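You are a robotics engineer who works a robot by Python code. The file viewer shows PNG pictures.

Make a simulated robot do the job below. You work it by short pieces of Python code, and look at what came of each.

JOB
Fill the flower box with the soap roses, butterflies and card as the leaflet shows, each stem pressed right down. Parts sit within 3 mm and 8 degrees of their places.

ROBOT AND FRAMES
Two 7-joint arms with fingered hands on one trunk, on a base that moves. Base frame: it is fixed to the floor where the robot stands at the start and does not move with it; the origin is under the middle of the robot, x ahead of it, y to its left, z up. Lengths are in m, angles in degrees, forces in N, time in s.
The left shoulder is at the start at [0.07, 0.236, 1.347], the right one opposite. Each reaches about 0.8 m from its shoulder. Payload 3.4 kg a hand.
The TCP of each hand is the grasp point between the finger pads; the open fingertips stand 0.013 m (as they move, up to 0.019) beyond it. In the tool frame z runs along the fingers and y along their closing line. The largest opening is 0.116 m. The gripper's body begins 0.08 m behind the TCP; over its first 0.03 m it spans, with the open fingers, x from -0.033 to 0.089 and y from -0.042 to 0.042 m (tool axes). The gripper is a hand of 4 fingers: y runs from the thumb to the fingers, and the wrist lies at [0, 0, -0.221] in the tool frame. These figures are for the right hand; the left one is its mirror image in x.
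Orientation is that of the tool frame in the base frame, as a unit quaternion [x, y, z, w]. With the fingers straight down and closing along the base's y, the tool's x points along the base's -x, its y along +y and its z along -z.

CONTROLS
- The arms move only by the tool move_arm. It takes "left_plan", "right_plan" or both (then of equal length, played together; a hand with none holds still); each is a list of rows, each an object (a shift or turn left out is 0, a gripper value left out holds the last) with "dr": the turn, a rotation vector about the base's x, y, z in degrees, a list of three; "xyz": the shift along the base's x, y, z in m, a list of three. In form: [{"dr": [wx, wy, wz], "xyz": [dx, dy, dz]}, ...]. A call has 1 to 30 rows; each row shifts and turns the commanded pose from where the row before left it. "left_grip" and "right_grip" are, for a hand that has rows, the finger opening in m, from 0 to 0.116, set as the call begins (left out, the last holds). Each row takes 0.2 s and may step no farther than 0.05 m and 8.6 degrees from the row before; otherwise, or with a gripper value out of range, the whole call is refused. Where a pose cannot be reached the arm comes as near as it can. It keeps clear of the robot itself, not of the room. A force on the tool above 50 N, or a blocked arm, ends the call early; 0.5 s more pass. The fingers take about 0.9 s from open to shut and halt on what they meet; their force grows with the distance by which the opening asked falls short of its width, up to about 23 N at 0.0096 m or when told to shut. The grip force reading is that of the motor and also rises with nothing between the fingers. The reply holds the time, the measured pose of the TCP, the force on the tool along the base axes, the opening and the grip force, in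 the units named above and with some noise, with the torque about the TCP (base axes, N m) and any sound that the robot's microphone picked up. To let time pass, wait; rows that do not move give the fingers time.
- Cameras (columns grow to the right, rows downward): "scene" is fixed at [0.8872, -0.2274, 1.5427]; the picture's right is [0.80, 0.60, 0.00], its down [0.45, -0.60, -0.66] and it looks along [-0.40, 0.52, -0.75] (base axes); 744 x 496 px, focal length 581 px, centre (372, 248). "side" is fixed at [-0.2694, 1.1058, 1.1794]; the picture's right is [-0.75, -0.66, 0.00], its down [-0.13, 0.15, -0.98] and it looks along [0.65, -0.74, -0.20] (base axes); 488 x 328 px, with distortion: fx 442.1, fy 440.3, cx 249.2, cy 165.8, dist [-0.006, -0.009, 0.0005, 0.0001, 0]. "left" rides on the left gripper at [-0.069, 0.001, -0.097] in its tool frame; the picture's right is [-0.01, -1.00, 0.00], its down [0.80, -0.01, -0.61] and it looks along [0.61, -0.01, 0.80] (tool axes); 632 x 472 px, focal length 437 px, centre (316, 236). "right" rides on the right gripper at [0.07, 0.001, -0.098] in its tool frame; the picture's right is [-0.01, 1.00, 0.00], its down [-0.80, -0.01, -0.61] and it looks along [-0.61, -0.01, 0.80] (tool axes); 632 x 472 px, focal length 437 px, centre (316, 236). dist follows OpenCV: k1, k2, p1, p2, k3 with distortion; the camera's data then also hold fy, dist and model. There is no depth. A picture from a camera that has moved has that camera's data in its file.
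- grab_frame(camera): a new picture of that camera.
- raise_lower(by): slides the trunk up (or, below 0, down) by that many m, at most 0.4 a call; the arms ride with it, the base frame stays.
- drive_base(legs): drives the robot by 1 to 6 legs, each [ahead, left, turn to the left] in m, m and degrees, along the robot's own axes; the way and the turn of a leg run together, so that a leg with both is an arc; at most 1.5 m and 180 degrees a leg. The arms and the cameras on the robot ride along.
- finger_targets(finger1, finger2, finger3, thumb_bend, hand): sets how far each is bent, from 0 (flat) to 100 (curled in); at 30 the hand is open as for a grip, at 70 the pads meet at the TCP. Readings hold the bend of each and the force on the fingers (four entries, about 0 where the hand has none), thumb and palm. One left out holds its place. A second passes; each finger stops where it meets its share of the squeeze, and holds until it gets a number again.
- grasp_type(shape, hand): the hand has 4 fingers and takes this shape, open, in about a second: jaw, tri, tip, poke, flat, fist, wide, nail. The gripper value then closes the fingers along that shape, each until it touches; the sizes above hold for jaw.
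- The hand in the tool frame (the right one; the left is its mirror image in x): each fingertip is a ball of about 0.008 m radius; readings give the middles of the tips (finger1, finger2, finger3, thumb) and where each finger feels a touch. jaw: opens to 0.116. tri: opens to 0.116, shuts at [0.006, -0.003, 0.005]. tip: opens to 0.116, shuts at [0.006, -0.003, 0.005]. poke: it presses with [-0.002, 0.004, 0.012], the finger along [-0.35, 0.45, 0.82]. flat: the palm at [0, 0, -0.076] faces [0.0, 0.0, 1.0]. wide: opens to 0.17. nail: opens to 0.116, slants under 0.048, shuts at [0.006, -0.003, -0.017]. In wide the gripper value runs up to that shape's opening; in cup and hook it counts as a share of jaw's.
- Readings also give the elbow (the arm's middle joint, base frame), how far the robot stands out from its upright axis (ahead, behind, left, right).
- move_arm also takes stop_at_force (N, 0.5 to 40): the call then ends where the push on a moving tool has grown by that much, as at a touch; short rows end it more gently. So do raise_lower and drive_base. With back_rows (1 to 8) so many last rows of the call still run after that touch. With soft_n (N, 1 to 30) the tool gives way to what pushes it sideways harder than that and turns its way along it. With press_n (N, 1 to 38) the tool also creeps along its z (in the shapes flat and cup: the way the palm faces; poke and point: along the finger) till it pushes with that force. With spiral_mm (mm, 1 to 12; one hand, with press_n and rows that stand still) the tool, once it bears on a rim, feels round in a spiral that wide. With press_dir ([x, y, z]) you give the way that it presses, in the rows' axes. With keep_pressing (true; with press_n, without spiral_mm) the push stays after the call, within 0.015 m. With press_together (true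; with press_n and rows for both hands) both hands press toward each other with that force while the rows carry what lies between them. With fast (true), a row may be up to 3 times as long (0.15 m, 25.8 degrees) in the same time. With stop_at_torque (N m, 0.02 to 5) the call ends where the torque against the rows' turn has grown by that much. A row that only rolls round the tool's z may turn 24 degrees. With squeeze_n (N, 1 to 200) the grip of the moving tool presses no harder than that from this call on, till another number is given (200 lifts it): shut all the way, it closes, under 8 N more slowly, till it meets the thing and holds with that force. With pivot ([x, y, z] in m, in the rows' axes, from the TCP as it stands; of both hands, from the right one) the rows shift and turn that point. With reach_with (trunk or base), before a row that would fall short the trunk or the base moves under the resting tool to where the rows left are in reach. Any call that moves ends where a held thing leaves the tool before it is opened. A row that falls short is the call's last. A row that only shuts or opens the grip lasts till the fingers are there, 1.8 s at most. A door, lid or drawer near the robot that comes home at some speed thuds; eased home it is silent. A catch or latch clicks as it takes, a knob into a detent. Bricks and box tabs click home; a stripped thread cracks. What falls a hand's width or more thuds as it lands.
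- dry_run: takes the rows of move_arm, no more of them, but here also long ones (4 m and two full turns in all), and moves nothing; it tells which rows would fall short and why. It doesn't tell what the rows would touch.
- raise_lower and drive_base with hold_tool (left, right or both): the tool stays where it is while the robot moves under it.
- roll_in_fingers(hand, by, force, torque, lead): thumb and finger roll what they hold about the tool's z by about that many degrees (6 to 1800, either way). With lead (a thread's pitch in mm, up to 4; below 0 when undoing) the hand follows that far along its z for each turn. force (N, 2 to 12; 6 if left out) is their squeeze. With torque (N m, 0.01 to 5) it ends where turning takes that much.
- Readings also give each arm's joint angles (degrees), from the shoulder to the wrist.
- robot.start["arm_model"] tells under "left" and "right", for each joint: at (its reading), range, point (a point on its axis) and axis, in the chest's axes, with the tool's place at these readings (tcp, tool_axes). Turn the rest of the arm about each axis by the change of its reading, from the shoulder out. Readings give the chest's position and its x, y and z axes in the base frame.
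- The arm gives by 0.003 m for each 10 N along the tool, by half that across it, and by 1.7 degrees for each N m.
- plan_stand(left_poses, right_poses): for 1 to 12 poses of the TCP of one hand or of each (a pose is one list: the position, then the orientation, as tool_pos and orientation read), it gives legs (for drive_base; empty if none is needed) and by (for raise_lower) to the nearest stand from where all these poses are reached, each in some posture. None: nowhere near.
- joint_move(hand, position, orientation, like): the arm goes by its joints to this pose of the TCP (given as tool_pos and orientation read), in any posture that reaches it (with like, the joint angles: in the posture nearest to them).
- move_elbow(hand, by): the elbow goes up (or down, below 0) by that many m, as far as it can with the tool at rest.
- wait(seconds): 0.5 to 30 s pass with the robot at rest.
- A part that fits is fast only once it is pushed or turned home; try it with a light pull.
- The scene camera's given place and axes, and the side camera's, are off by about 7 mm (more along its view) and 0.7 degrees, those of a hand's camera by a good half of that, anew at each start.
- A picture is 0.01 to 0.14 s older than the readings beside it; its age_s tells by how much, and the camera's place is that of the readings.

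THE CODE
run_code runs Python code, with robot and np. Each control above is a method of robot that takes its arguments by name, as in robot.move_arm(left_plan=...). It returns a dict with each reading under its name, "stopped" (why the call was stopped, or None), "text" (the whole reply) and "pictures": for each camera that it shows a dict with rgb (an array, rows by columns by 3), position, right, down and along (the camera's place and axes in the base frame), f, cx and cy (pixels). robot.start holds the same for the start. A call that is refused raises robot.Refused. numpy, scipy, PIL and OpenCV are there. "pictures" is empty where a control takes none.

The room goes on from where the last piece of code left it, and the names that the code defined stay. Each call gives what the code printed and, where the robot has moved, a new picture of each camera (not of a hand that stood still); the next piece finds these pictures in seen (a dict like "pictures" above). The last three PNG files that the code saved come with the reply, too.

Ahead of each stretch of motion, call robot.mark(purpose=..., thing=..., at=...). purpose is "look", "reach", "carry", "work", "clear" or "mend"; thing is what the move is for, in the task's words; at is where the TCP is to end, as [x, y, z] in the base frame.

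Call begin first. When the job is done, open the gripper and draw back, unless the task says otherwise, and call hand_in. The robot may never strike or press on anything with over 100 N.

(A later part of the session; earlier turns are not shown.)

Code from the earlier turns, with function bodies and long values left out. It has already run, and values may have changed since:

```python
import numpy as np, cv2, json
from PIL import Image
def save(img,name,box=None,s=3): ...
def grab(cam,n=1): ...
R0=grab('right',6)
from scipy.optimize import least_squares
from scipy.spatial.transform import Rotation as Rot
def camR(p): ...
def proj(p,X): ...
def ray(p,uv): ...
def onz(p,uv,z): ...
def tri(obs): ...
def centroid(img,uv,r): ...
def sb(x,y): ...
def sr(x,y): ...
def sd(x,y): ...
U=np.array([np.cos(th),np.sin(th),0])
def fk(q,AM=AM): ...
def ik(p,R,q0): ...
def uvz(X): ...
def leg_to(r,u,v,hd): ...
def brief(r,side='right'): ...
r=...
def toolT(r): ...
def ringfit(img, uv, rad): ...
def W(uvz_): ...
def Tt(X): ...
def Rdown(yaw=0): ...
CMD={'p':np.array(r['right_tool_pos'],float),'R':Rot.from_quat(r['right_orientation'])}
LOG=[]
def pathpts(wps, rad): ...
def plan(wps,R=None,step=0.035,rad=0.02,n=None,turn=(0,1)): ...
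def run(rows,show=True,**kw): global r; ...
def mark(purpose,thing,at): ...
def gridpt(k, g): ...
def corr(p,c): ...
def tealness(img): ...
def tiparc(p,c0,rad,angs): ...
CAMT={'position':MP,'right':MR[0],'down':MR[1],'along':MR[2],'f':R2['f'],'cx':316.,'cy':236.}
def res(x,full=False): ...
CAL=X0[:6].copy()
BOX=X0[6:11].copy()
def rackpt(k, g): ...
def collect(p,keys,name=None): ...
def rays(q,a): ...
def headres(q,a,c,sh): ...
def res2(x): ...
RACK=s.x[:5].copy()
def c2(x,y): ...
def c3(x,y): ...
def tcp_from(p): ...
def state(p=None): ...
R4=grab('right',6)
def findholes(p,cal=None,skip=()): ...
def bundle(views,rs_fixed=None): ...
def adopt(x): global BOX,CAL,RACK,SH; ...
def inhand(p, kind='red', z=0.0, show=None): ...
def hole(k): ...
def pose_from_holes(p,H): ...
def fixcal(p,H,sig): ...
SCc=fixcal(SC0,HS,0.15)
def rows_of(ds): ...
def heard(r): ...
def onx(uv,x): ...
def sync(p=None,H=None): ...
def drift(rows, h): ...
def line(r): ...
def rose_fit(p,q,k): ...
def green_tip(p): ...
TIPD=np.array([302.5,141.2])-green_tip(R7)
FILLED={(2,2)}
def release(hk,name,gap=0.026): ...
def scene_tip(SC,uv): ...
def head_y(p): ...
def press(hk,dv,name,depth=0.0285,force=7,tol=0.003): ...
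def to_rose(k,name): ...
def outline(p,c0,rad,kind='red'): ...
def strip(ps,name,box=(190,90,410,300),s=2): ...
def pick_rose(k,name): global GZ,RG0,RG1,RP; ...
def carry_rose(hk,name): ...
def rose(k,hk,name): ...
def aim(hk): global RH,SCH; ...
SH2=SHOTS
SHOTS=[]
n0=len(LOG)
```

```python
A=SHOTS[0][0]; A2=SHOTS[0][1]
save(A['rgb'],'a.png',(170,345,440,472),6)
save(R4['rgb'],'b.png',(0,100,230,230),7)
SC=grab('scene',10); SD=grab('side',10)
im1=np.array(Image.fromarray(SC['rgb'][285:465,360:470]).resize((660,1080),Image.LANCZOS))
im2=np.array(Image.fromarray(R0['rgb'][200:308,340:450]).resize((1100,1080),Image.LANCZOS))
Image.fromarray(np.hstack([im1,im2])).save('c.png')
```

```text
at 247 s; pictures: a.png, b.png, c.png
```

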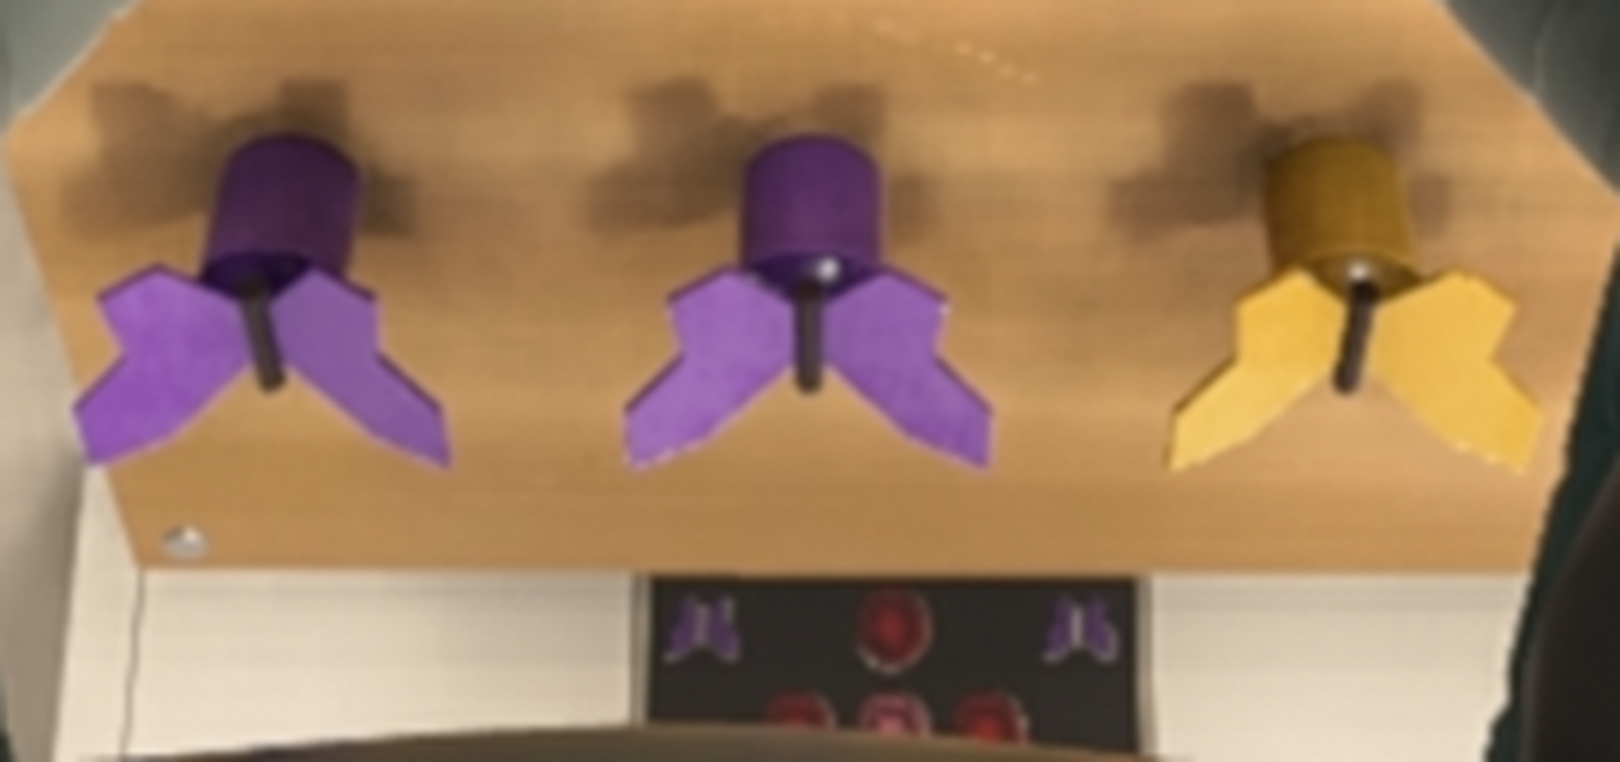

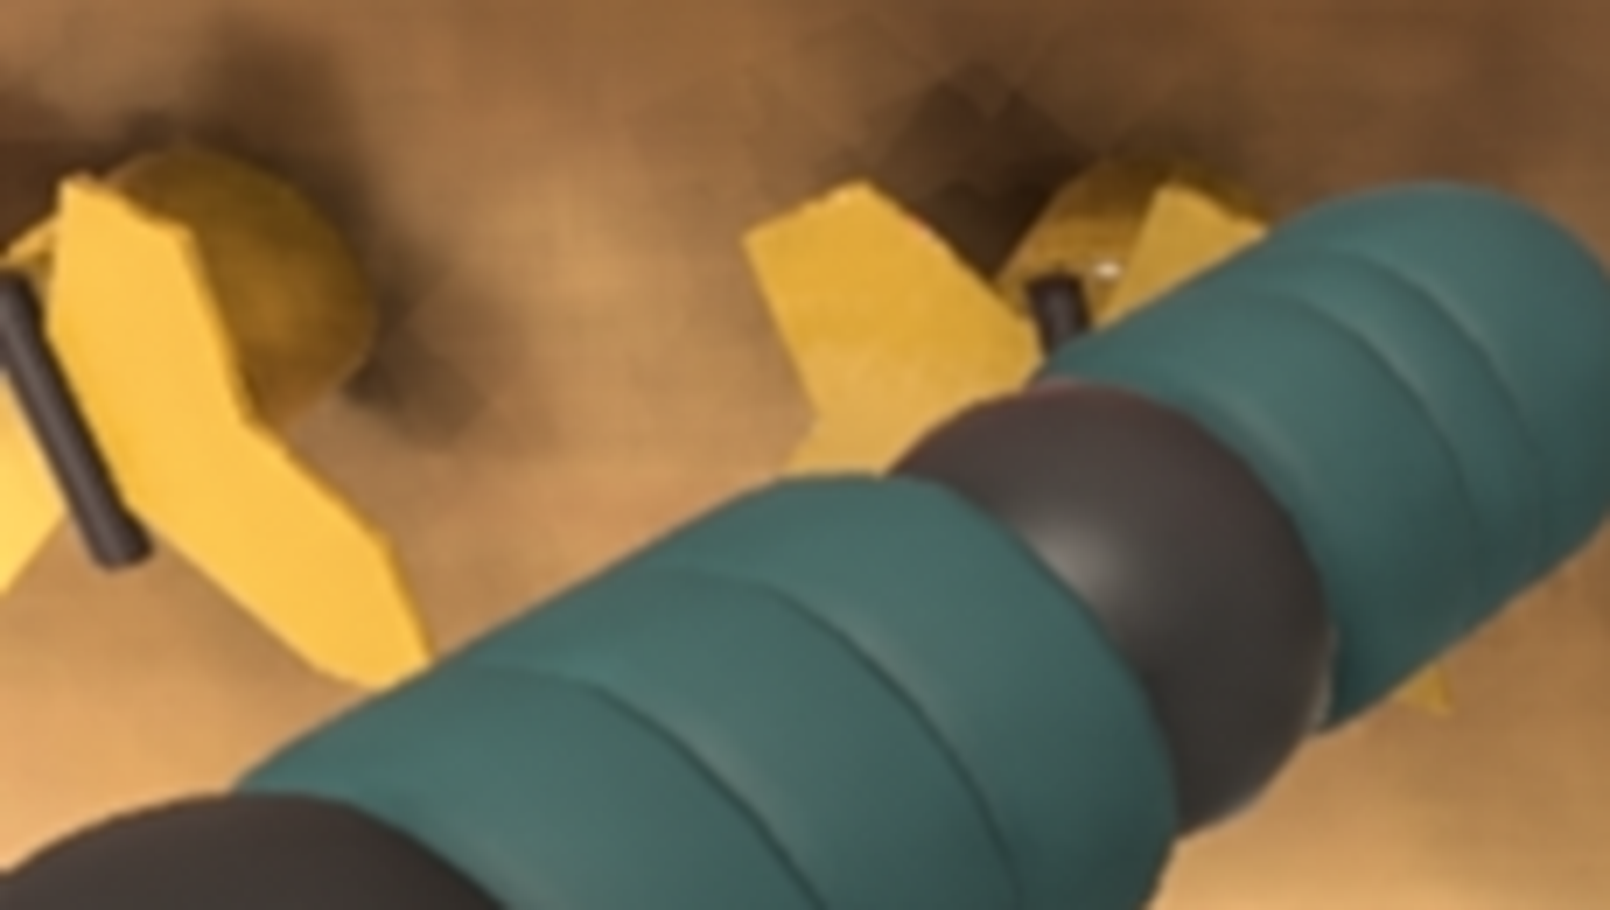

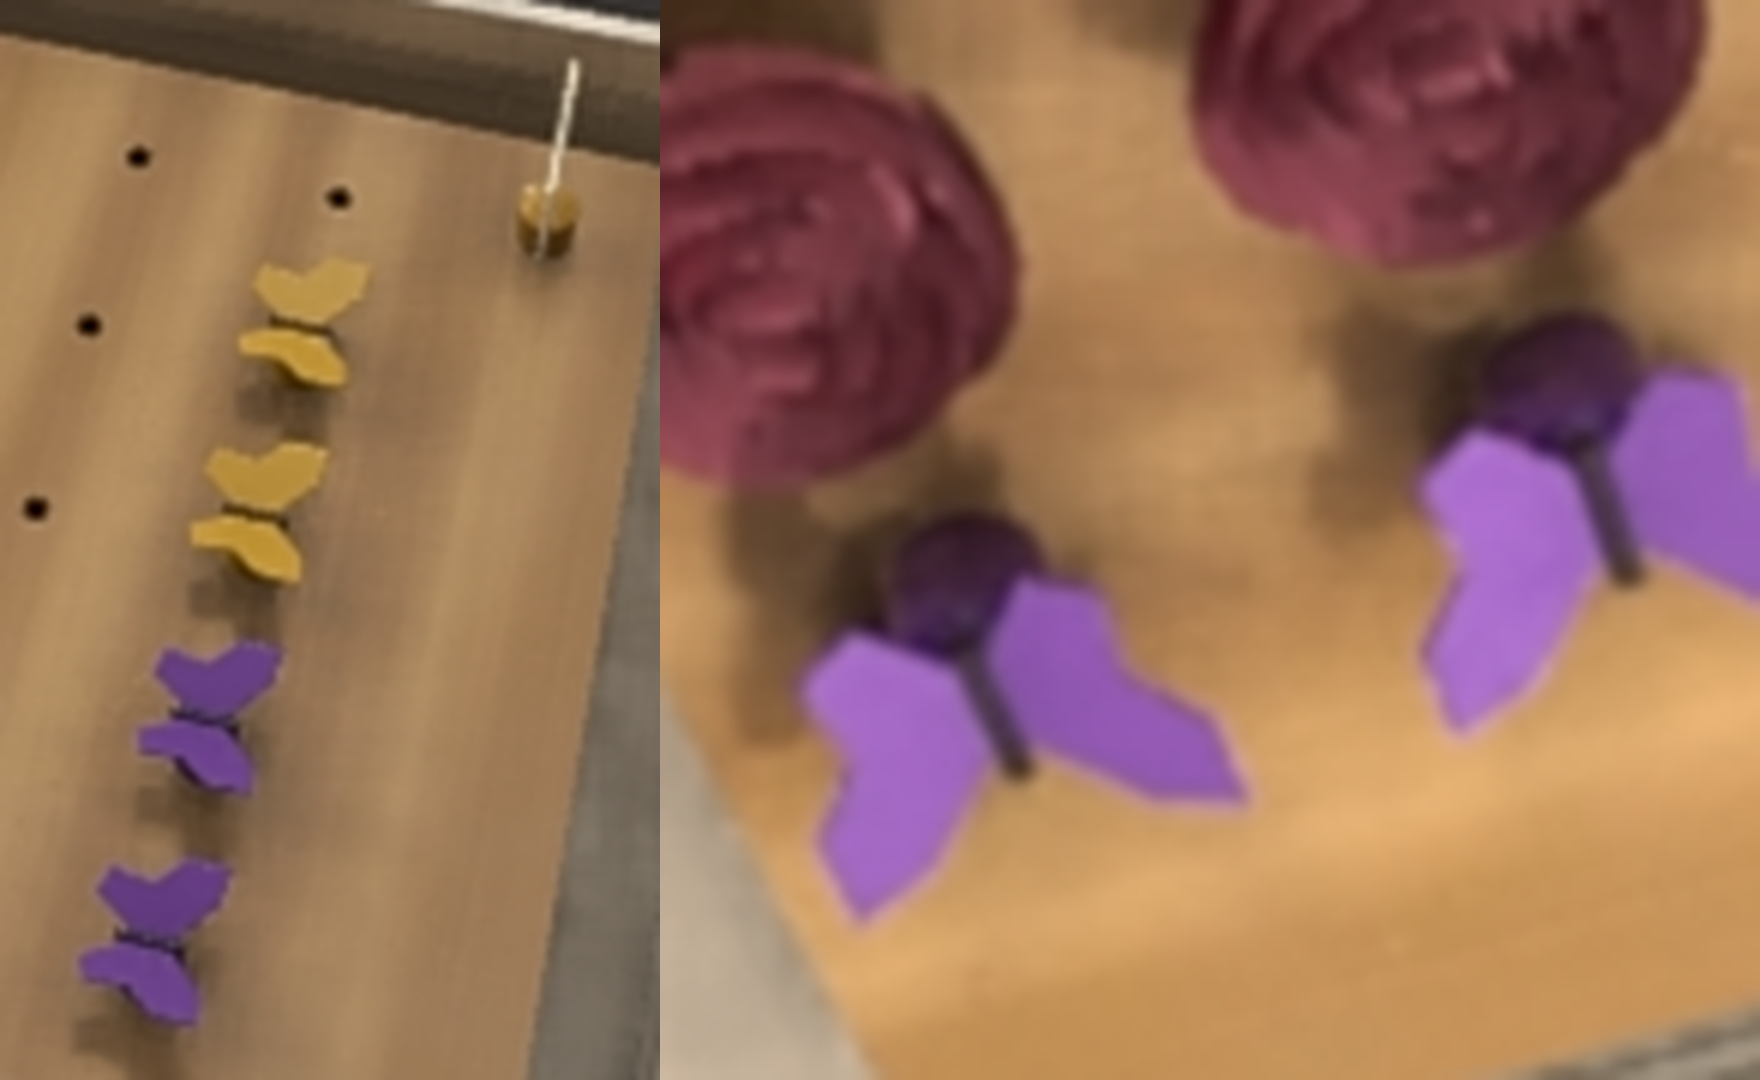

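```python
def darkdot(p,uv,rad):
    g=p['frgb'].astype(np.float32).mean(2); c=np.array(uv,float); Rr=int(np.ceil(rad*2.2))
    for it in range(3):
        x0,y0=int(round(c[0])),int(round(c[1]))
        if x0-Rr<0 or y0-Rr<0 or x0+Rr>=g.shape[1] or y0+Rr>=g.shape[0]: return None
        w=g[y0-Rr:y0+Rr+1,x0-Rr:x0+Rr+1]; col=p['frgb'][y0-Rr:y0+Rr+1,x0-Rr:x0+Rr+1]
        edge=np.r_[w[0],w[-1],w[:,0],w[:,-1]]; bg=np.median(edge)
        if it==2 and (edge.std()>0.2*bg or ((col[...,1]>col[...,0]+3)).mean()>0.01): return None
        m=np.clip((0.8*bg-w)/(0.2*bg),0,1); yy,xx=np.mgrid[-Rr:Rr+1,-Rr:Rr+1]
        if m.sum()<rad*rad*0.8: return None
        c=np.array([x0+(m*xx).sum()/m.sum(),y0+(m*yy).sum()/m.sum()])
    return c if m.sum()<rad*rad*6 else None
ZR=0.7925; EMPTY=[(i,j) for i in range(3) for j in range(5)]+[(3,0)]
def rackholes(p,skip=()):
    q=corr(p,CAL); D={}
    for k in EMPTY:
        if k in skip: continue
        X=W([*rackpt(k,RACK),ZR]); d=(X-q['position'])@q['along']
        if d<0.05: continue
        uv=proj(q,X)[0]; c=darkdot(p,uv,0.003*q['f']/d)
        if c is not None and np.linalg.norm(c-uv)<0.004*q['f']/d: D[k]=c
    return D
RV=[]
for s_,skip in [(SH2[0],[(0,j) for j in range(5)]),(SH2[1],[(0,j) for j in range(1,5)]),(SH2[2],[(0,j) for j in range(2,5)]),(SHOTS[0],[(0,3),(0,4)]),(SHOTS[1],[(0,4)])]:
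    for p in s_[:2]:
        D=rackholes(p,skip); RV.append((p,D)); print(list(D))
DS={}
for k in EMPTY:
    c=darkdot(SC,proj(SCc,W([*rackpt(k,RACK),ZR]))[0],1.9)
    if c is not None: DS[k]=c
def f(x):
    o=[]
    for i,(p,D) in enumerate(RV):
        d=x[6+6*i:12+6*i]; o.append(d/np.array([.0008]*3+[.08]*3))
        if D: o.append((proj(corr(p,CAL+d),np.array([W([*rackpt(k,x[:5]),x[5]]) for k in D]))-np.array(list(D.values()))).ravel()/0.3)
    return np.concatenate(o)
s=least_squares(f,np.r_[RACK,ZR,np.zeros(6*len(RV))],x_scale=np.r_[.001,.001,.1,.0001,.0001,.001,np.tile([.001]*3+[.1]*3,len(RV))]); print(s.x[:6].round(5),RACK.round(5),s.cost)
RK=s.x[:5].copy(); ZR=s.x[5]; print((s.x[6:].reshape(-1,6)*[1000,1000,1000,1,1,1]).round(1))
print('scene check',np.mean([Tt(onz(SCc,DS[k],ZR))[:2]-rackpt(k,RK) for k in DS],0).round(4))
qA=corr(A,CAL+s.x[6+6*6:12+6*6]); q0=corr(R0,CAL+[0.00025,0,-0.0003,0,-0.04,-0.02])
def ca(x,y): return np.array((x/6+170-.5,y/6+345-.5))
def c0(x,y): return np.array(((x-660)/10+340-.5,y/10+200-.5))
c34=np.r_[rackpt((3,4),RK),ZR]
for n,a,b in [('fore tip R',ca(90,466),c0(862,925)),('fore tip L',ca(451,468),c0(1250,803)),('fore side R',ca(72,408),c0(815,835)),('fore side L',ca(442,405),c0(1213,715)),('waist R',ca(121,356),c0(845,775)),('waist L',ca(380,352),c0(1125,672)),
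  ('hind side R',ca(96,296),c0(800,688)),('hind side L',ca(377,295),c0(1100,590)),('hind tip R',ca(157,264),c0(850,628)),('hind tip L',ca(315,266),c0(1025,574)),('body front',ca(273,385),c0(1020,775)),('body rear',ca(252,285),c0(963,655)),('fore inner L',ca(375,433),c0(1150,800))]:
    X,e=tri([(qA,a),(q0,b)]); print(n,((Tt(X)-c34)*1000).round(1),np.round(np.array(e)*1000,1))
# bead of (3,3): near edge of the foot and of the top, and its width
c33=np.r_[rackpt((3,3),RK),ZR]
def onu(q,uv,u):
    d=ray(q,uv); return Tt(q['position']+d*(u-q['position']@U)/(d@U))
wl,wr=onu(qA,ca(743,215),c33[0]),onu(qA,ca(881,215),c33[0]); rb=abs(wl[1]-wr[1])/2; print('bead r',rb,'centre',(wl[1]+wr[1])/2-c33[1])
print('foot',(onu(qA,ca(812,135),c33[0]-rb)-c33)*1000,'top',(onu(qA,ca(812,254),c33[0]-rb)-c33)*1000)
```

```text
[(1, 0), (2, 0), (3, 0)]
[(1, 0), (2, 0), (2, 1), (3, 0)]
[(1, 1), (2, 1), (3, 0)]
[(1, 1), (2, 1), (2, 2), (3, 0)]
[(0, 0), (1, 2), (2, 2)]
[(2, 1), (2, 2), (2, 3)]
[(0, 1), (1, 3), (1, 4), (2, 3)]
[(2, 2), (2, 3), (2, 4)]
[(0, 2), (1, 4), (2, 4)]
[(2, 4)]
[ 0.50458 -0.04716 -0.48529  0.05269  0.05286  0.79461] [ 0.5061  -0.04717 -0.59651  0.05275  0.05274] 132.99747623192317
[[-0.6 -0.5  0.2 -0.   0.   0. ]
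 [ 0.3 -0.1 -0.9 -0.  -0.   0.1]
 [-0.  -0.3 -0.9 -0.  -0.1  0.1]
 [-0.1  0.5 -1.1  0.  -0.   0. ]
 [ 0.3  0.  -0.5 -0.  -0.   0. ]
 [-0.1  1.   1.9  0.  -0.  -0.3]
 [ 1.   0.3 -0.  -0.  -0.1  0.1]
 [-0.5  0.3  1.9 -0.  -0.  -0.3]
 [-0.7 -0.6 -0.8 -0.   0.   0. ]
 [ 0.5 -0.5  0.2 -0.  -0.   0. ]]
scene check [ 0.0019 -0.0016]
fore tip R [ 15.2 -17.5  24.6] [0.3 0.3]
fore tip L [15.5 17.6 24.6] [0. 0.]
fore side R [  2.6 -16.8  25.8] [0.1 0.1]
fore side L [ 5.4 17.7 23.9] [0. 0.]
waist R [  1.7 -13.2  20.9] [0. 0.]
waist L [-0.3 12.1 21.8] [0.1 0.1]
hind side R [-10.1 -13.   22. ] [0.2 0.2]
hind side L [-9.4 13.  21.5] [0.2 0.2]
hind tip R [-13.5  -7.1  20.9] [0.1 0.1]
hind tip L [-13.1   7.8  20.9] [0.4 0.4]
body front [ 9.2  0.  19.5] [0.1 0.1]
body rear [-2.9 -0.6 16.3] [0.2 0.2]
fore inner L [14.9  9.6 21.3] [0.1 0.1]
bead r 0.006928365778676851 centre 0.00020588736069598879
foot [-6.92836578  0.24157515  1.93195814] top [-6.92836578  0.46725069 15.40896786]
at 247 s; pictures: none, as the robot has not moved
```

```python
sync(); p0=Tt(CMD['p']); c=rackpt((3,1),RACK); print(p0,c)
name='yellow butterfly'
mark('reach',name,[c[0],c[1]-0.006,0.812])
rows=plan([[p0[0],p0[1],0.890],[c[0],c[1]-0.006,0.868]],Rdown(-90),rad=0.022,step=0.04,turn=(0.1,1),n=18)
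print(drift(rows,0.022),max(np.linalg.norm(q['dr']) for q in rows),[round(q['xyz'][2],3) for q in rows[:6]],[round(np.linalg.norm(q['dr']),1) for q in rows[:6]])
print(robot.dry_run(right_plan=rows)['text'])
```

```text
[0.52229175 0.13414876 0.83744357] [ 0.66379864 -0.10155521]
0.0 7.846342267371875 [0.005, 0.01, 0.014, 0.016, 0.006, -0.002] [np.float64(0.0), np.float64(0.0), np.float64(0.0), np.float64(4.1), np.float64(6.2), np.float64(6.8)]
every row is in reach
right fingertips at the last pose, as now bent (base frame): [[0.662, 0.197, 0.863], [0.678, 0.162, 0.863], [0.638, 0.145, 0.862], [0.623, 0.178, 0.862]]
at 247 s; pictures: scene, side
```

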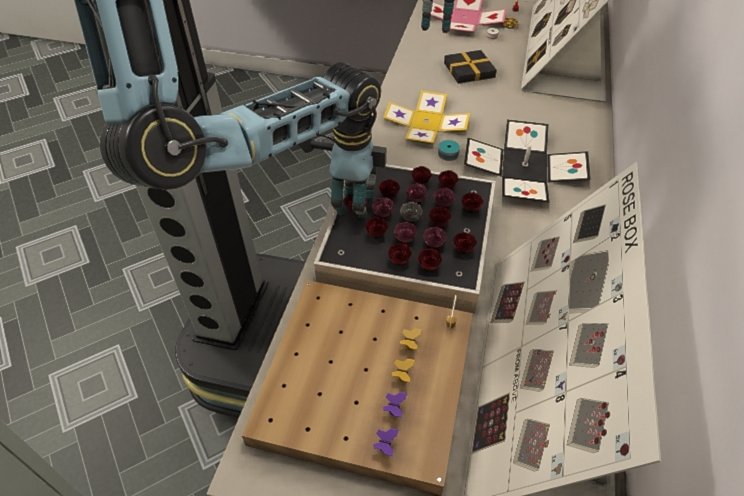

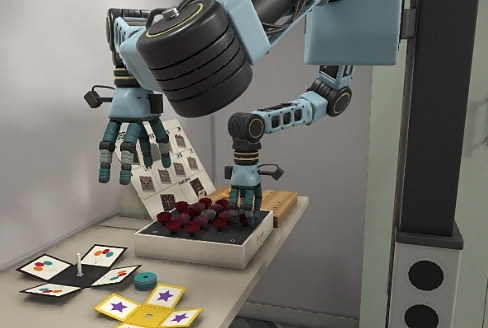

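```python
rows=plan([[p0[0],p0[1],0.890],[c[0],c[1]-0.006,0.875]],Rdown(-90),rad=0.022,step=0.04,turn=(0.1,1),n=18)
run(rows); assert not r['stopped'] and not heard(r)
T0=grab('right',4)
r=robot.grasp_type(shape='tip',hand='right'); LOG.append(r); print(r['right_fingertips'],r['right_bend'],r['right_finger_gap'],r['right_shape'],r['time_s'])
T1=grab('right',4); save(T0['rgb'],'a.png',None,2); save(T1['rgb'],'b.png',None,2)
SD=grab('side',6); save(SD['rgb'],'c.png',(170,110,280,220),9)
```

```text
t 251.6 uvz [ 0.6633 -0.1068  0.8738] rot [  0.25   0.05 -89.66] F(uvz) [-0.9 -0.3  0.1] T [0.04, -0.07, -0.02] gap 0.0258 grip 0.1 ff [0.0, 0.1, 0.0, 0.1, 0.1, 0.0] stop None
   >> right joints allow a turn about the tool's z of: [200.0, -200.0]
   cmd [ 0.6638 -0.1076  0.875 ] elbow [ 0.38 -0.18  1.14] q [9.7, 40.3, -20.4, 86.1, 42.5, -83.8, 12.2]
[[0.0187, 0.0657, 0.0051], [-0.0189, 0.0652, 0.0049], [-0.0189, -0.0636, 0.0047], [0.0178, -0.0655, 0.0053]] [31.0, 31.0, 32.0, 30.0] 0.1151 tip 252.5
at 252 s; pictures: scene, right, side, a.png, b.png, c.png
```

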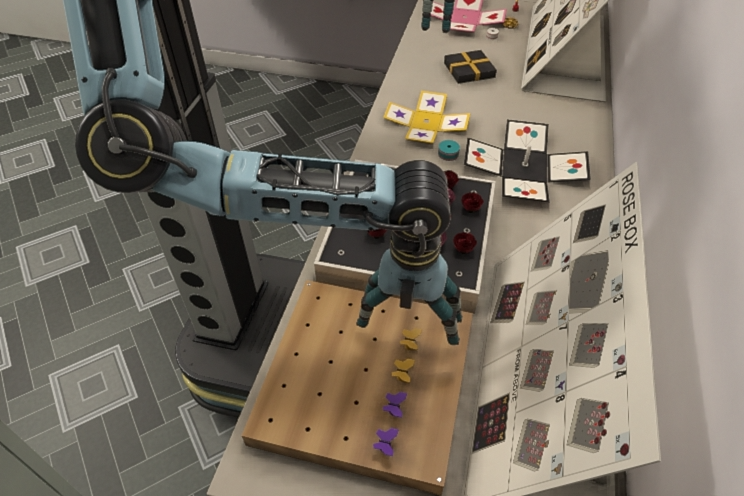

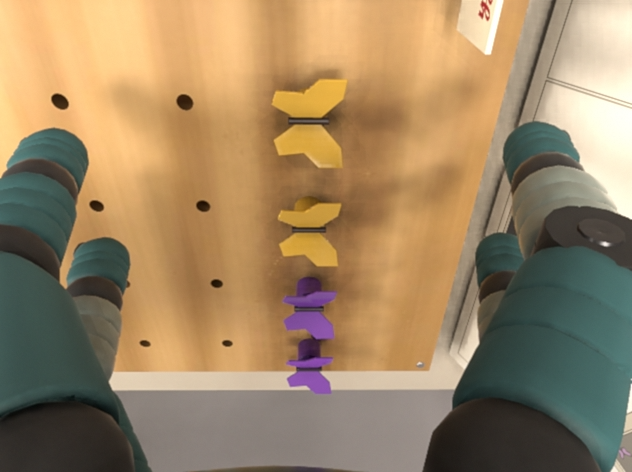

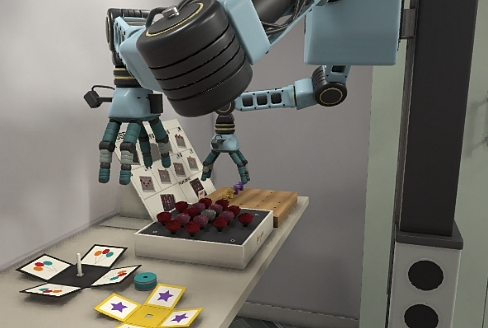

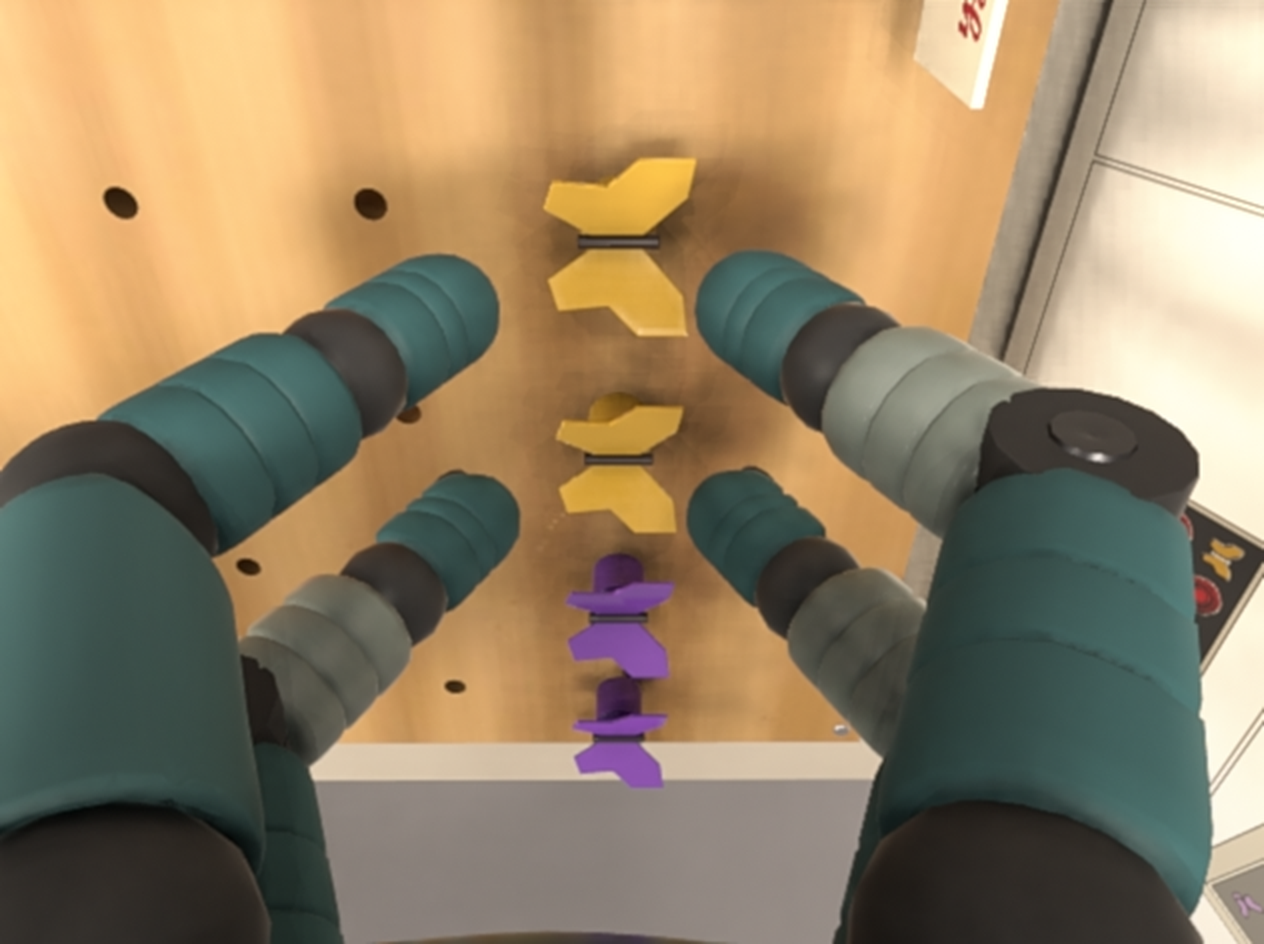

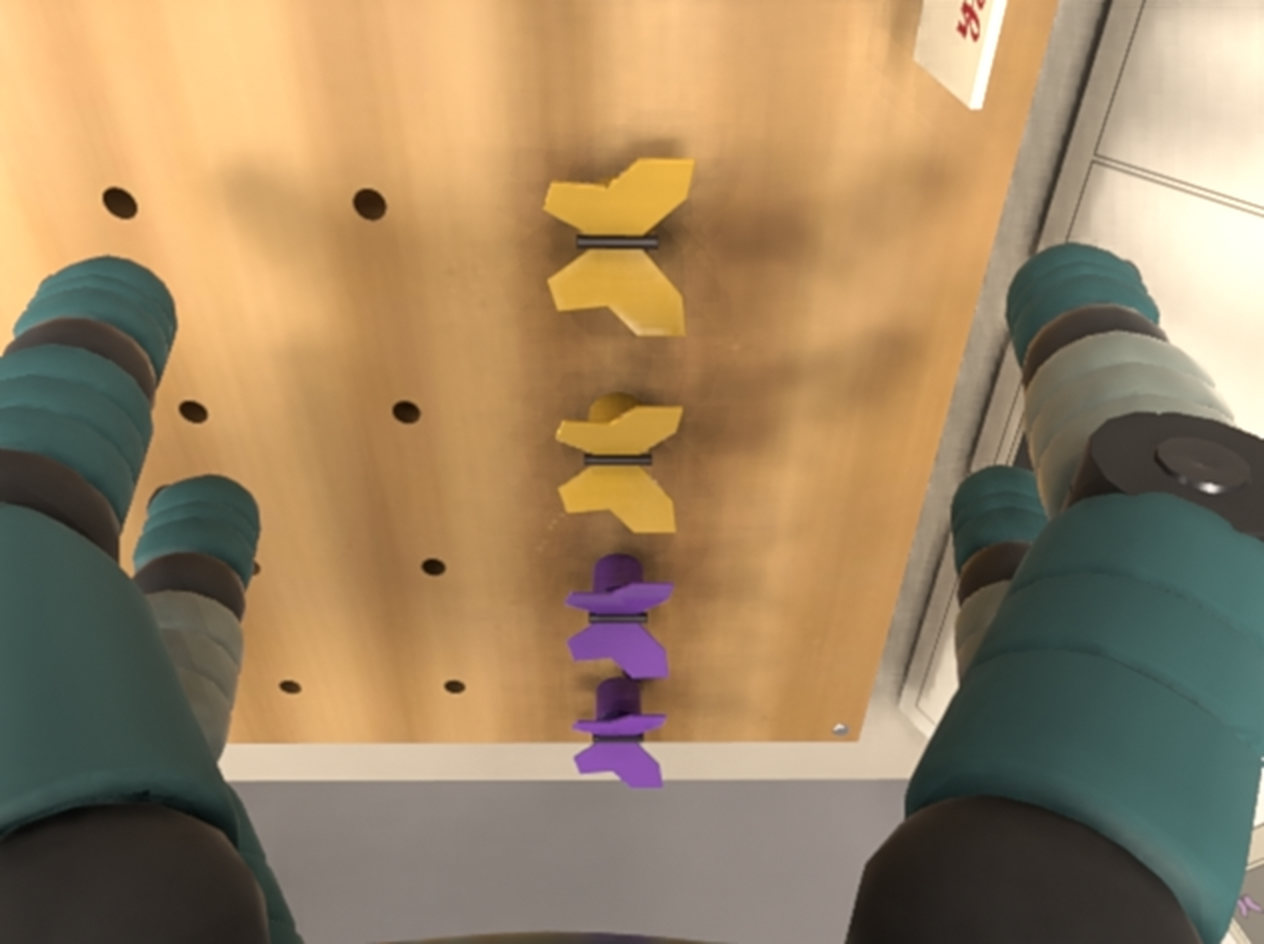

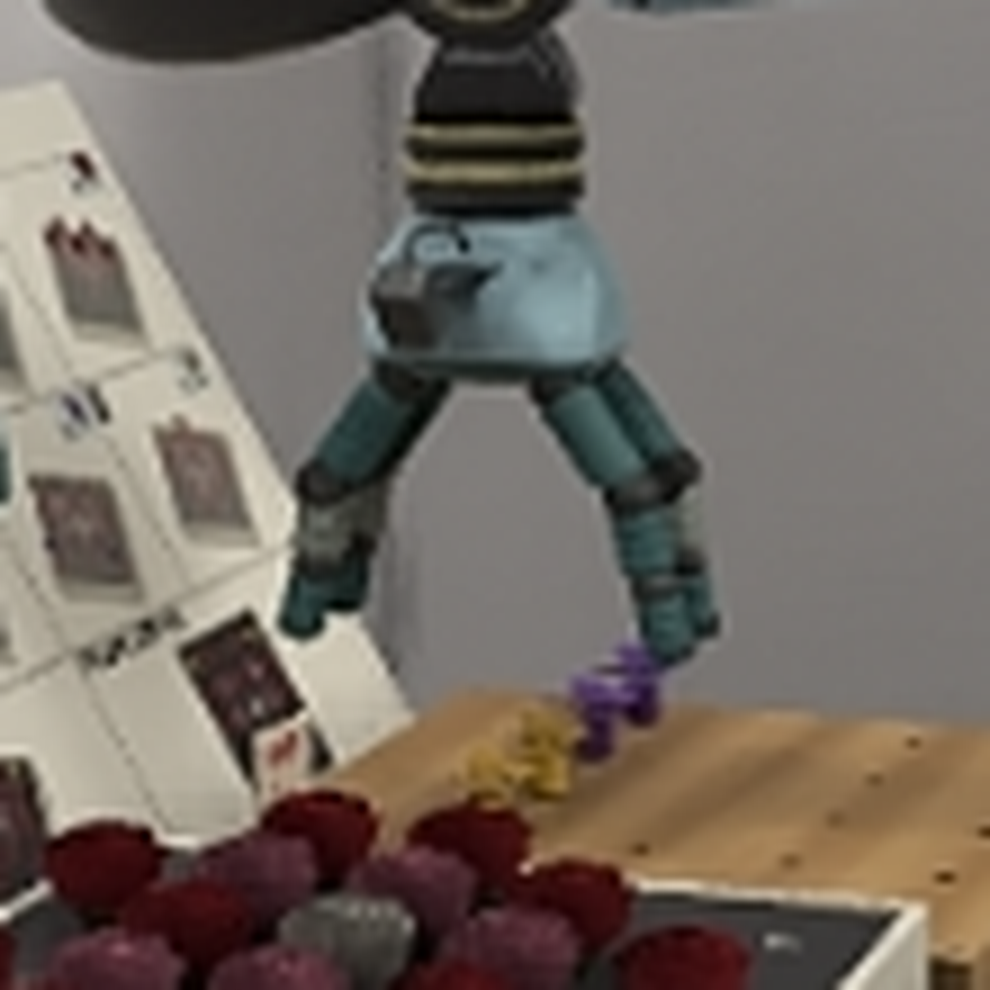

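```python
run(plan([[c[0],c[1]-0.006,0.848]],n=5),right_grip=0.028)
print(r['right_fingertips'],r['right_bend'])
T2=grab('right',5); save(T2['rgb'],'a.png',None,2)
SD=grab('side',6); save(SD['rgb'],'b.png',(170,110,280,220),9)
SC=grab('scene',6); save(SC['rgb'],'c.png',(340,240,480,400),7)
```

```text
t 254.0 uvz [ 0.663  -0.1078  0.8463] rot [  0.25   0.05 -89.66] F(uvz) [0.2 0.5 0.6] T [0.0, -0.02, -0.02] gap 0.0299 grip 0.0 ff [0.1, 0.1, 0.0, 0.0, 0.0, 0.1] stop None
   >> right joints allow a turn about the tool's z of: [200.0, -200.0]
   cmd [ 0.6638 -0.1076  0.848 ] elbow [ 0.38 -0.16  1.13] q [10.4, 38.1, -22.0, 80.7, 40.9, -79.8, 10.5]
[[0.0188, 0.0241, 0.0048], [-0.0186, 0.0248, 0.0052], [-0.0199, -0.0233, 0.0037], [0.018, -0.0234, 0.0046]] [58.0, 58.0, 59.0, 60.0]
at 254 s; pictures: scene, right, side, a.png, b.png, c.png
```

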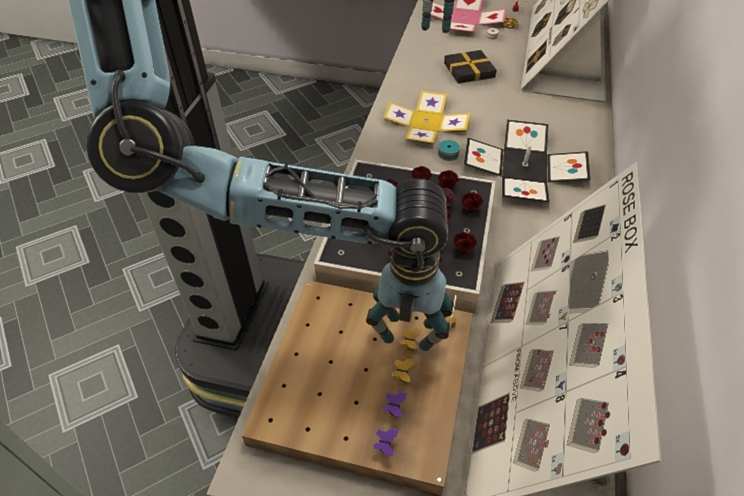

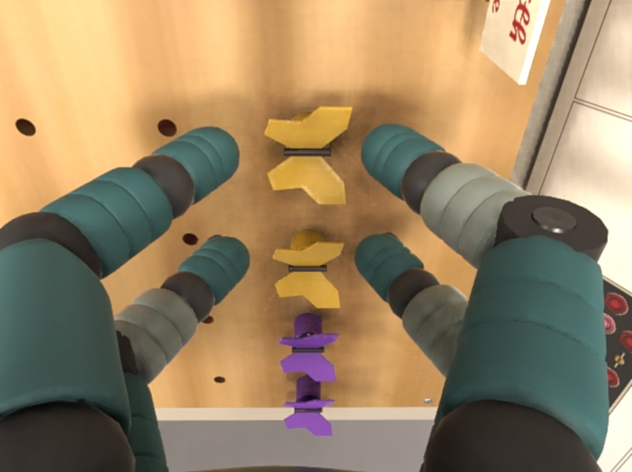

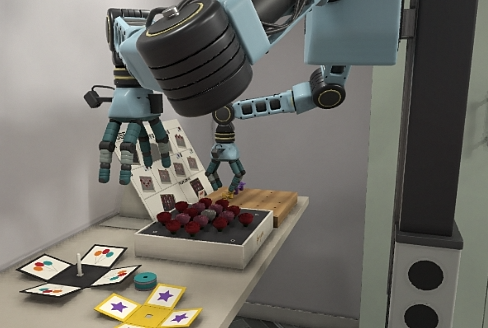

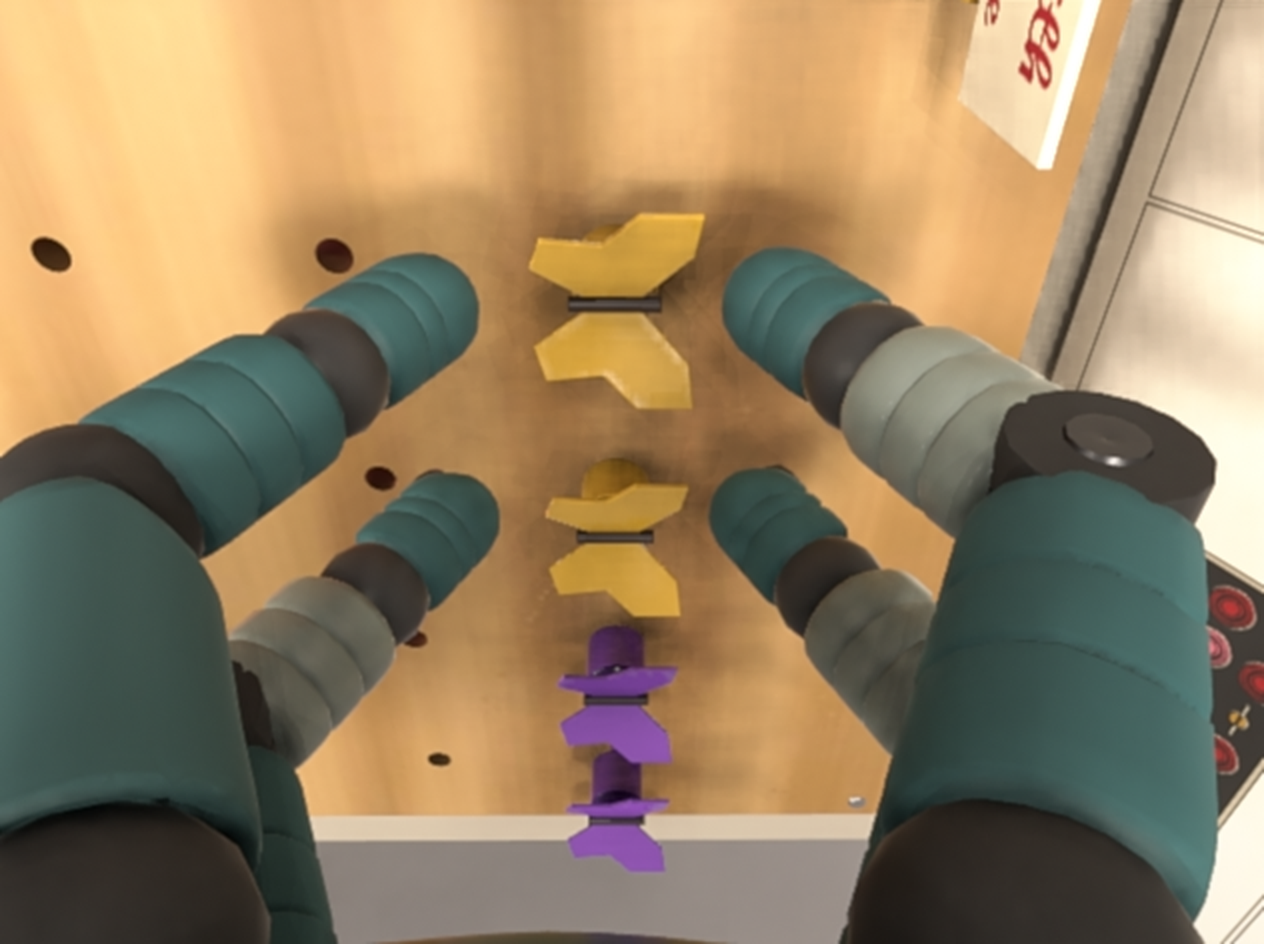

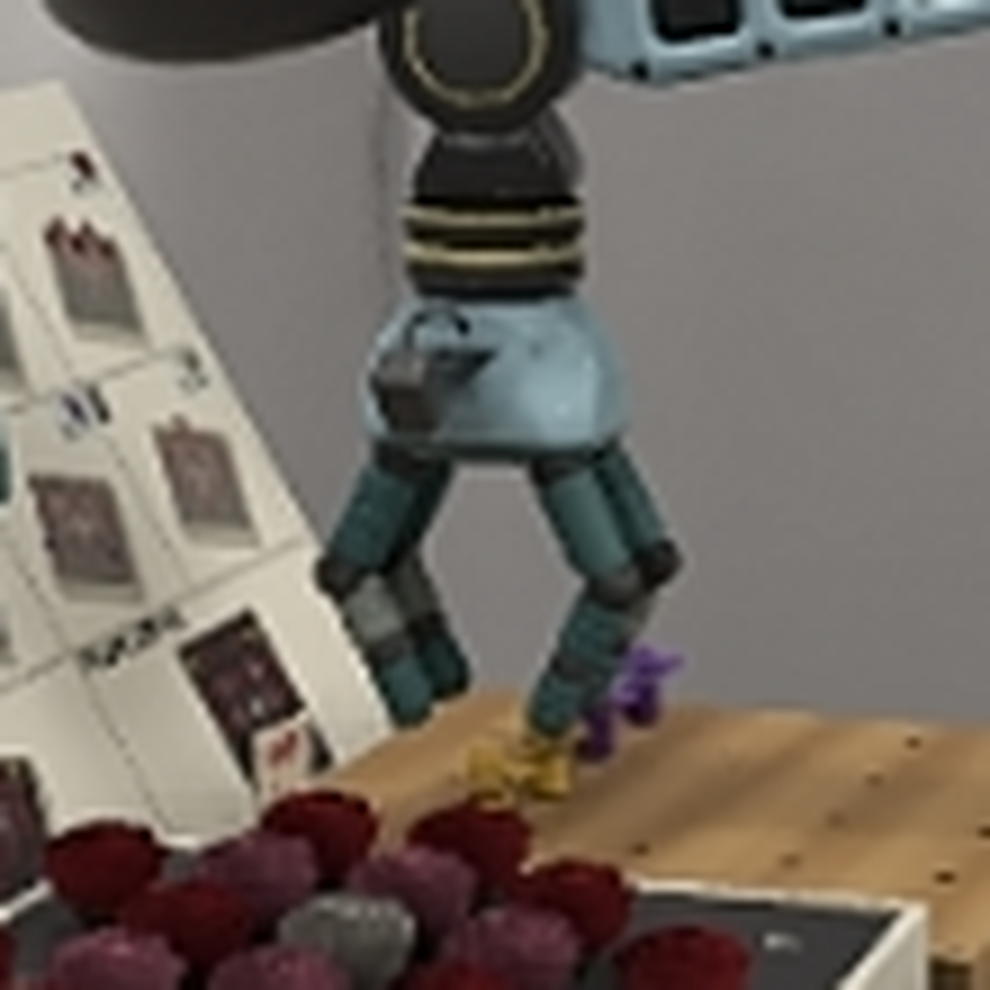

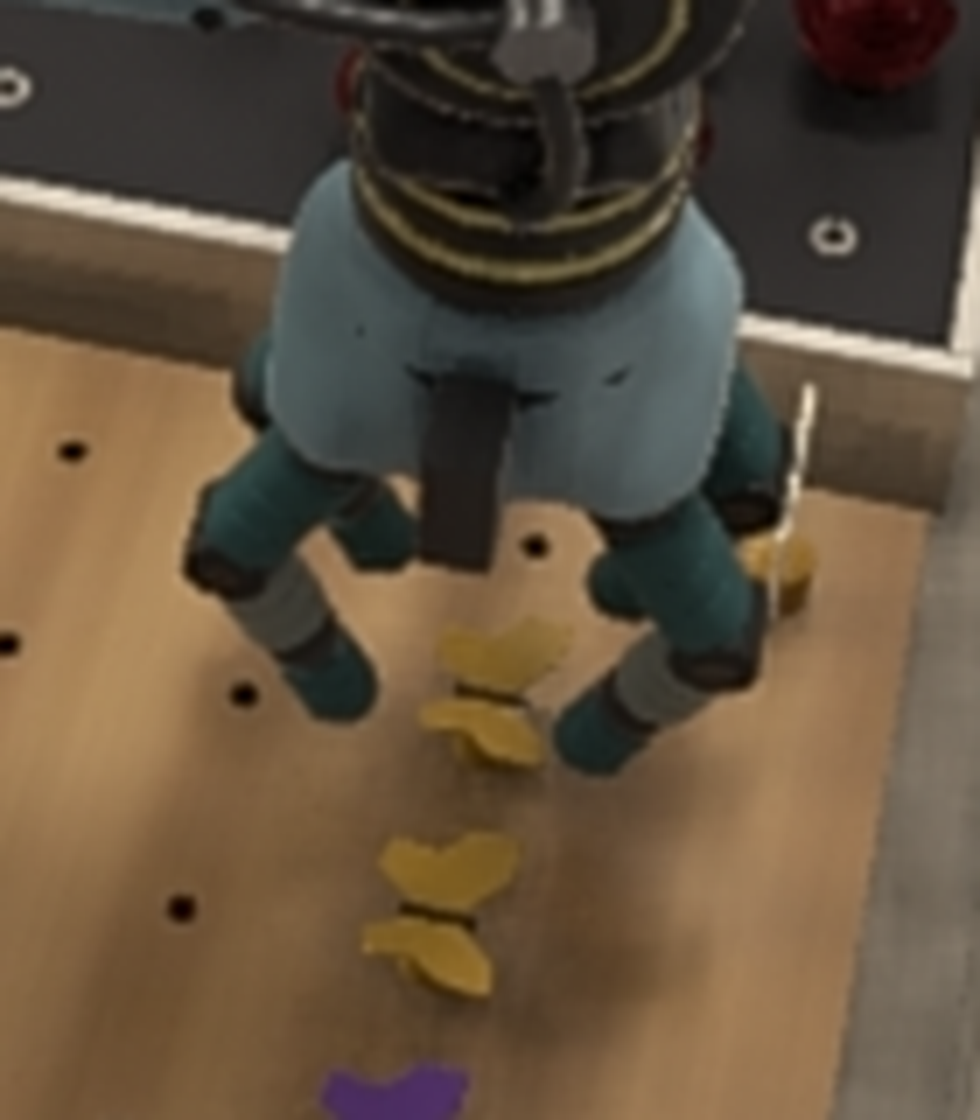

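```python
def body(p,uv,L,wd):
    # dark rod: centre, direction and length, from a box round uv
    x0,x1,y0,y1=int(uv[0]-L),int(uv[0]+L)+1,int(uv[1]-wd),int(uv[1]+wd)+1
    f=cv2.resize(p['frgb'][y0:y1,x0:x1].astype(np.float32),None,fx=4,fy=4,interpolation=cv2.INTER_CUBIC)
    sat=(f.max(2)-f.min(2)); m=(sat<0.5*f.max(2))&(sat<42)&(f.mean(2)<135)&(f[...,1]<f[...,0]+3)
    m=cv2.morphologyEx(m.astype(np.uint8),cv2.MORPH_OPEN,np.ones((5,5)))
    n,lab,st,ce=cv2.connectedComponentsWithStats(m); i=1+st[1:,4].argmax(); ys,xs=np.nonzero(lab==i)
    X=np.c_[(xs+.5)/4-.5+x0,(ys+.5)/4-.5+y0]; c=X.mean(0); w,v=np.linalg.eigh(np.cov((X-c).T)); d=v[:,1]*np.sign(v[0,1])
    return c,np.degrees(np.arctan2(d[1],d[0])),np.sqrt(12*w[1]),np.sqrt(12*w[0])
ZR=0.7935; RV=[]
for p in (T0,T1,T2):
    q=corr(p,CAL); D=rackholes(p); Bd={}
    for j in range(1,5):
        X=W([*rackpt((3,j),RACK),ZR+0.0185]); d=(X-q['position'])@q['along']; uv=proj(q,X)[0]
        try:
            b=body(p,uv,0.012*437/d,0.004*437/d); Bd[j]=b[0]; print(j,uv.round(1),b[0].round(1),np.round(b[1:],1),round(b[2]*d/437*1000,1))
        except Exception as e: print(j,'fail')
    print(list(D)); RV.append((p,D,Bd))
def f(x):
    o=[]
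    for i,(p,D,Bd) in enumerate(RV):
        d=x[8+6*i:14+6*i]; o.append(d/np.array([.0008]*3+[.08]*3)); q=corr(p,CAL+d)
        if D: o.append((proj(q,np.array([W([*rackpt(k,x[:5]),x[5]]) for k in D]))-np.array(list(D.values()))).ravel()/0.3)
        for j,uv in Bd.items():
            if j<3: o.append((proj(q,W([*(rackpt((3,j),x[:5])+[x[6],0]),x[5]+x[7]]))[0]-uv)/0.5)
    o.append((x[3:5]-0.0528)/0.0001)
    return np.concatenate(o)
s=least_squares(f,np.r_[RACK,ZR,0.001,0.0185,np.zeros(18)],x_scale=np.r_[.001,.001,.1,.0001,.0001,.001,.001,.001,np.tile([.001]*3+[.1]*3,3)],loss='soft_l1'); print(s.x[:8].round(5),s.cost); print((s.x[8:].reshape(-1,6)*[1000,1000,1000,1,1,1]).round(2)); print(s.fun.round(1))
save(T2['rgb'],'a.png',(240,90,380,320),6)
```

```text
1 [300.2 123.3] [309.9 120.6] [-0.5 43.   4.4] 17.0
2 [301.7 230.6] [309.4 229.6] [ 0.4 34.9  3. ] 16.3
3 [302.7 308.9] [308.8 308.8] [ 0.3 31.8  5.8] 17.2
4 [303.6 368.6] [309.  369.1] [-0.2 26.8  3.7] 16.5
[(1, 1), (2, 1), (2, 4)]
1 [299.8 123.2] [309.6 120.7] [ 0.4 43.2  4.4] 17.0
2 [301.4 230.6] [308.6 229.7] [ 0.3 34.7  2.8] 16.2
3 [302.5 308.9] [308.8 308.9] [ 0.  31.6  5.5] 17.1
4 [303.3 368.5] [308.3 369.3] [ 0.4 26.7  3.5] 16.4
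[(1, 1), (1, 2), (1, 4), (2, 1), (2, 2), (2, 3), (2, 4)]
1 [298.1 148.7] [307.9 151.8] [-0.5 48.6  5.3] 16.9
2 [300.2 263.5] [308.  268.4] [ 0.7 39.3  3.6] 16.5
3 [301.7 344.2] [307.  350.1] [ 0.5 31.3  4.9] 15.5
4 [302.8 404.1] [308.  409.8] [-0.4 29.3  3.4] 16.6
[(1, 1), (2, 4)]
[ 0.5094  -0.04571 -0.67928  0.05277  0.05283  0.79368  0.00038  0.01965] 4.6031718408547135
[[-0.1   0.4  -0.23  0.01  0.01 -0.01]
 [-0.07  0.38 -0.37  0.    0.   -0.01]
 [ 0.18 -1.53  0.77 -0.1  -0.02  0.01]]
[-0.1  0.5 -0.3  0.1  0.2 -0.1 -0.2 -0.3  0.2  0.1 -0.   0.1 -0.3  0.5  0.4 -0.2 -0.1  0.5 -0.5  0.   0.  -0.1 -0.3 -0.4  0.1 -0.1  0.2 -0.3  0.1 -0.   0.2  0.6 -0.   0.2 -0.2  0.1 -0.8  0.4  0.9
 -0.4  0.2 -1.9  1.  -1.2 -0.2  0.1 -0.1  0.   0.2 -0.4 -0.1  0.5  0.2 -0.5 -0.3  0.3]
at 254 s; pictures: a.png
```

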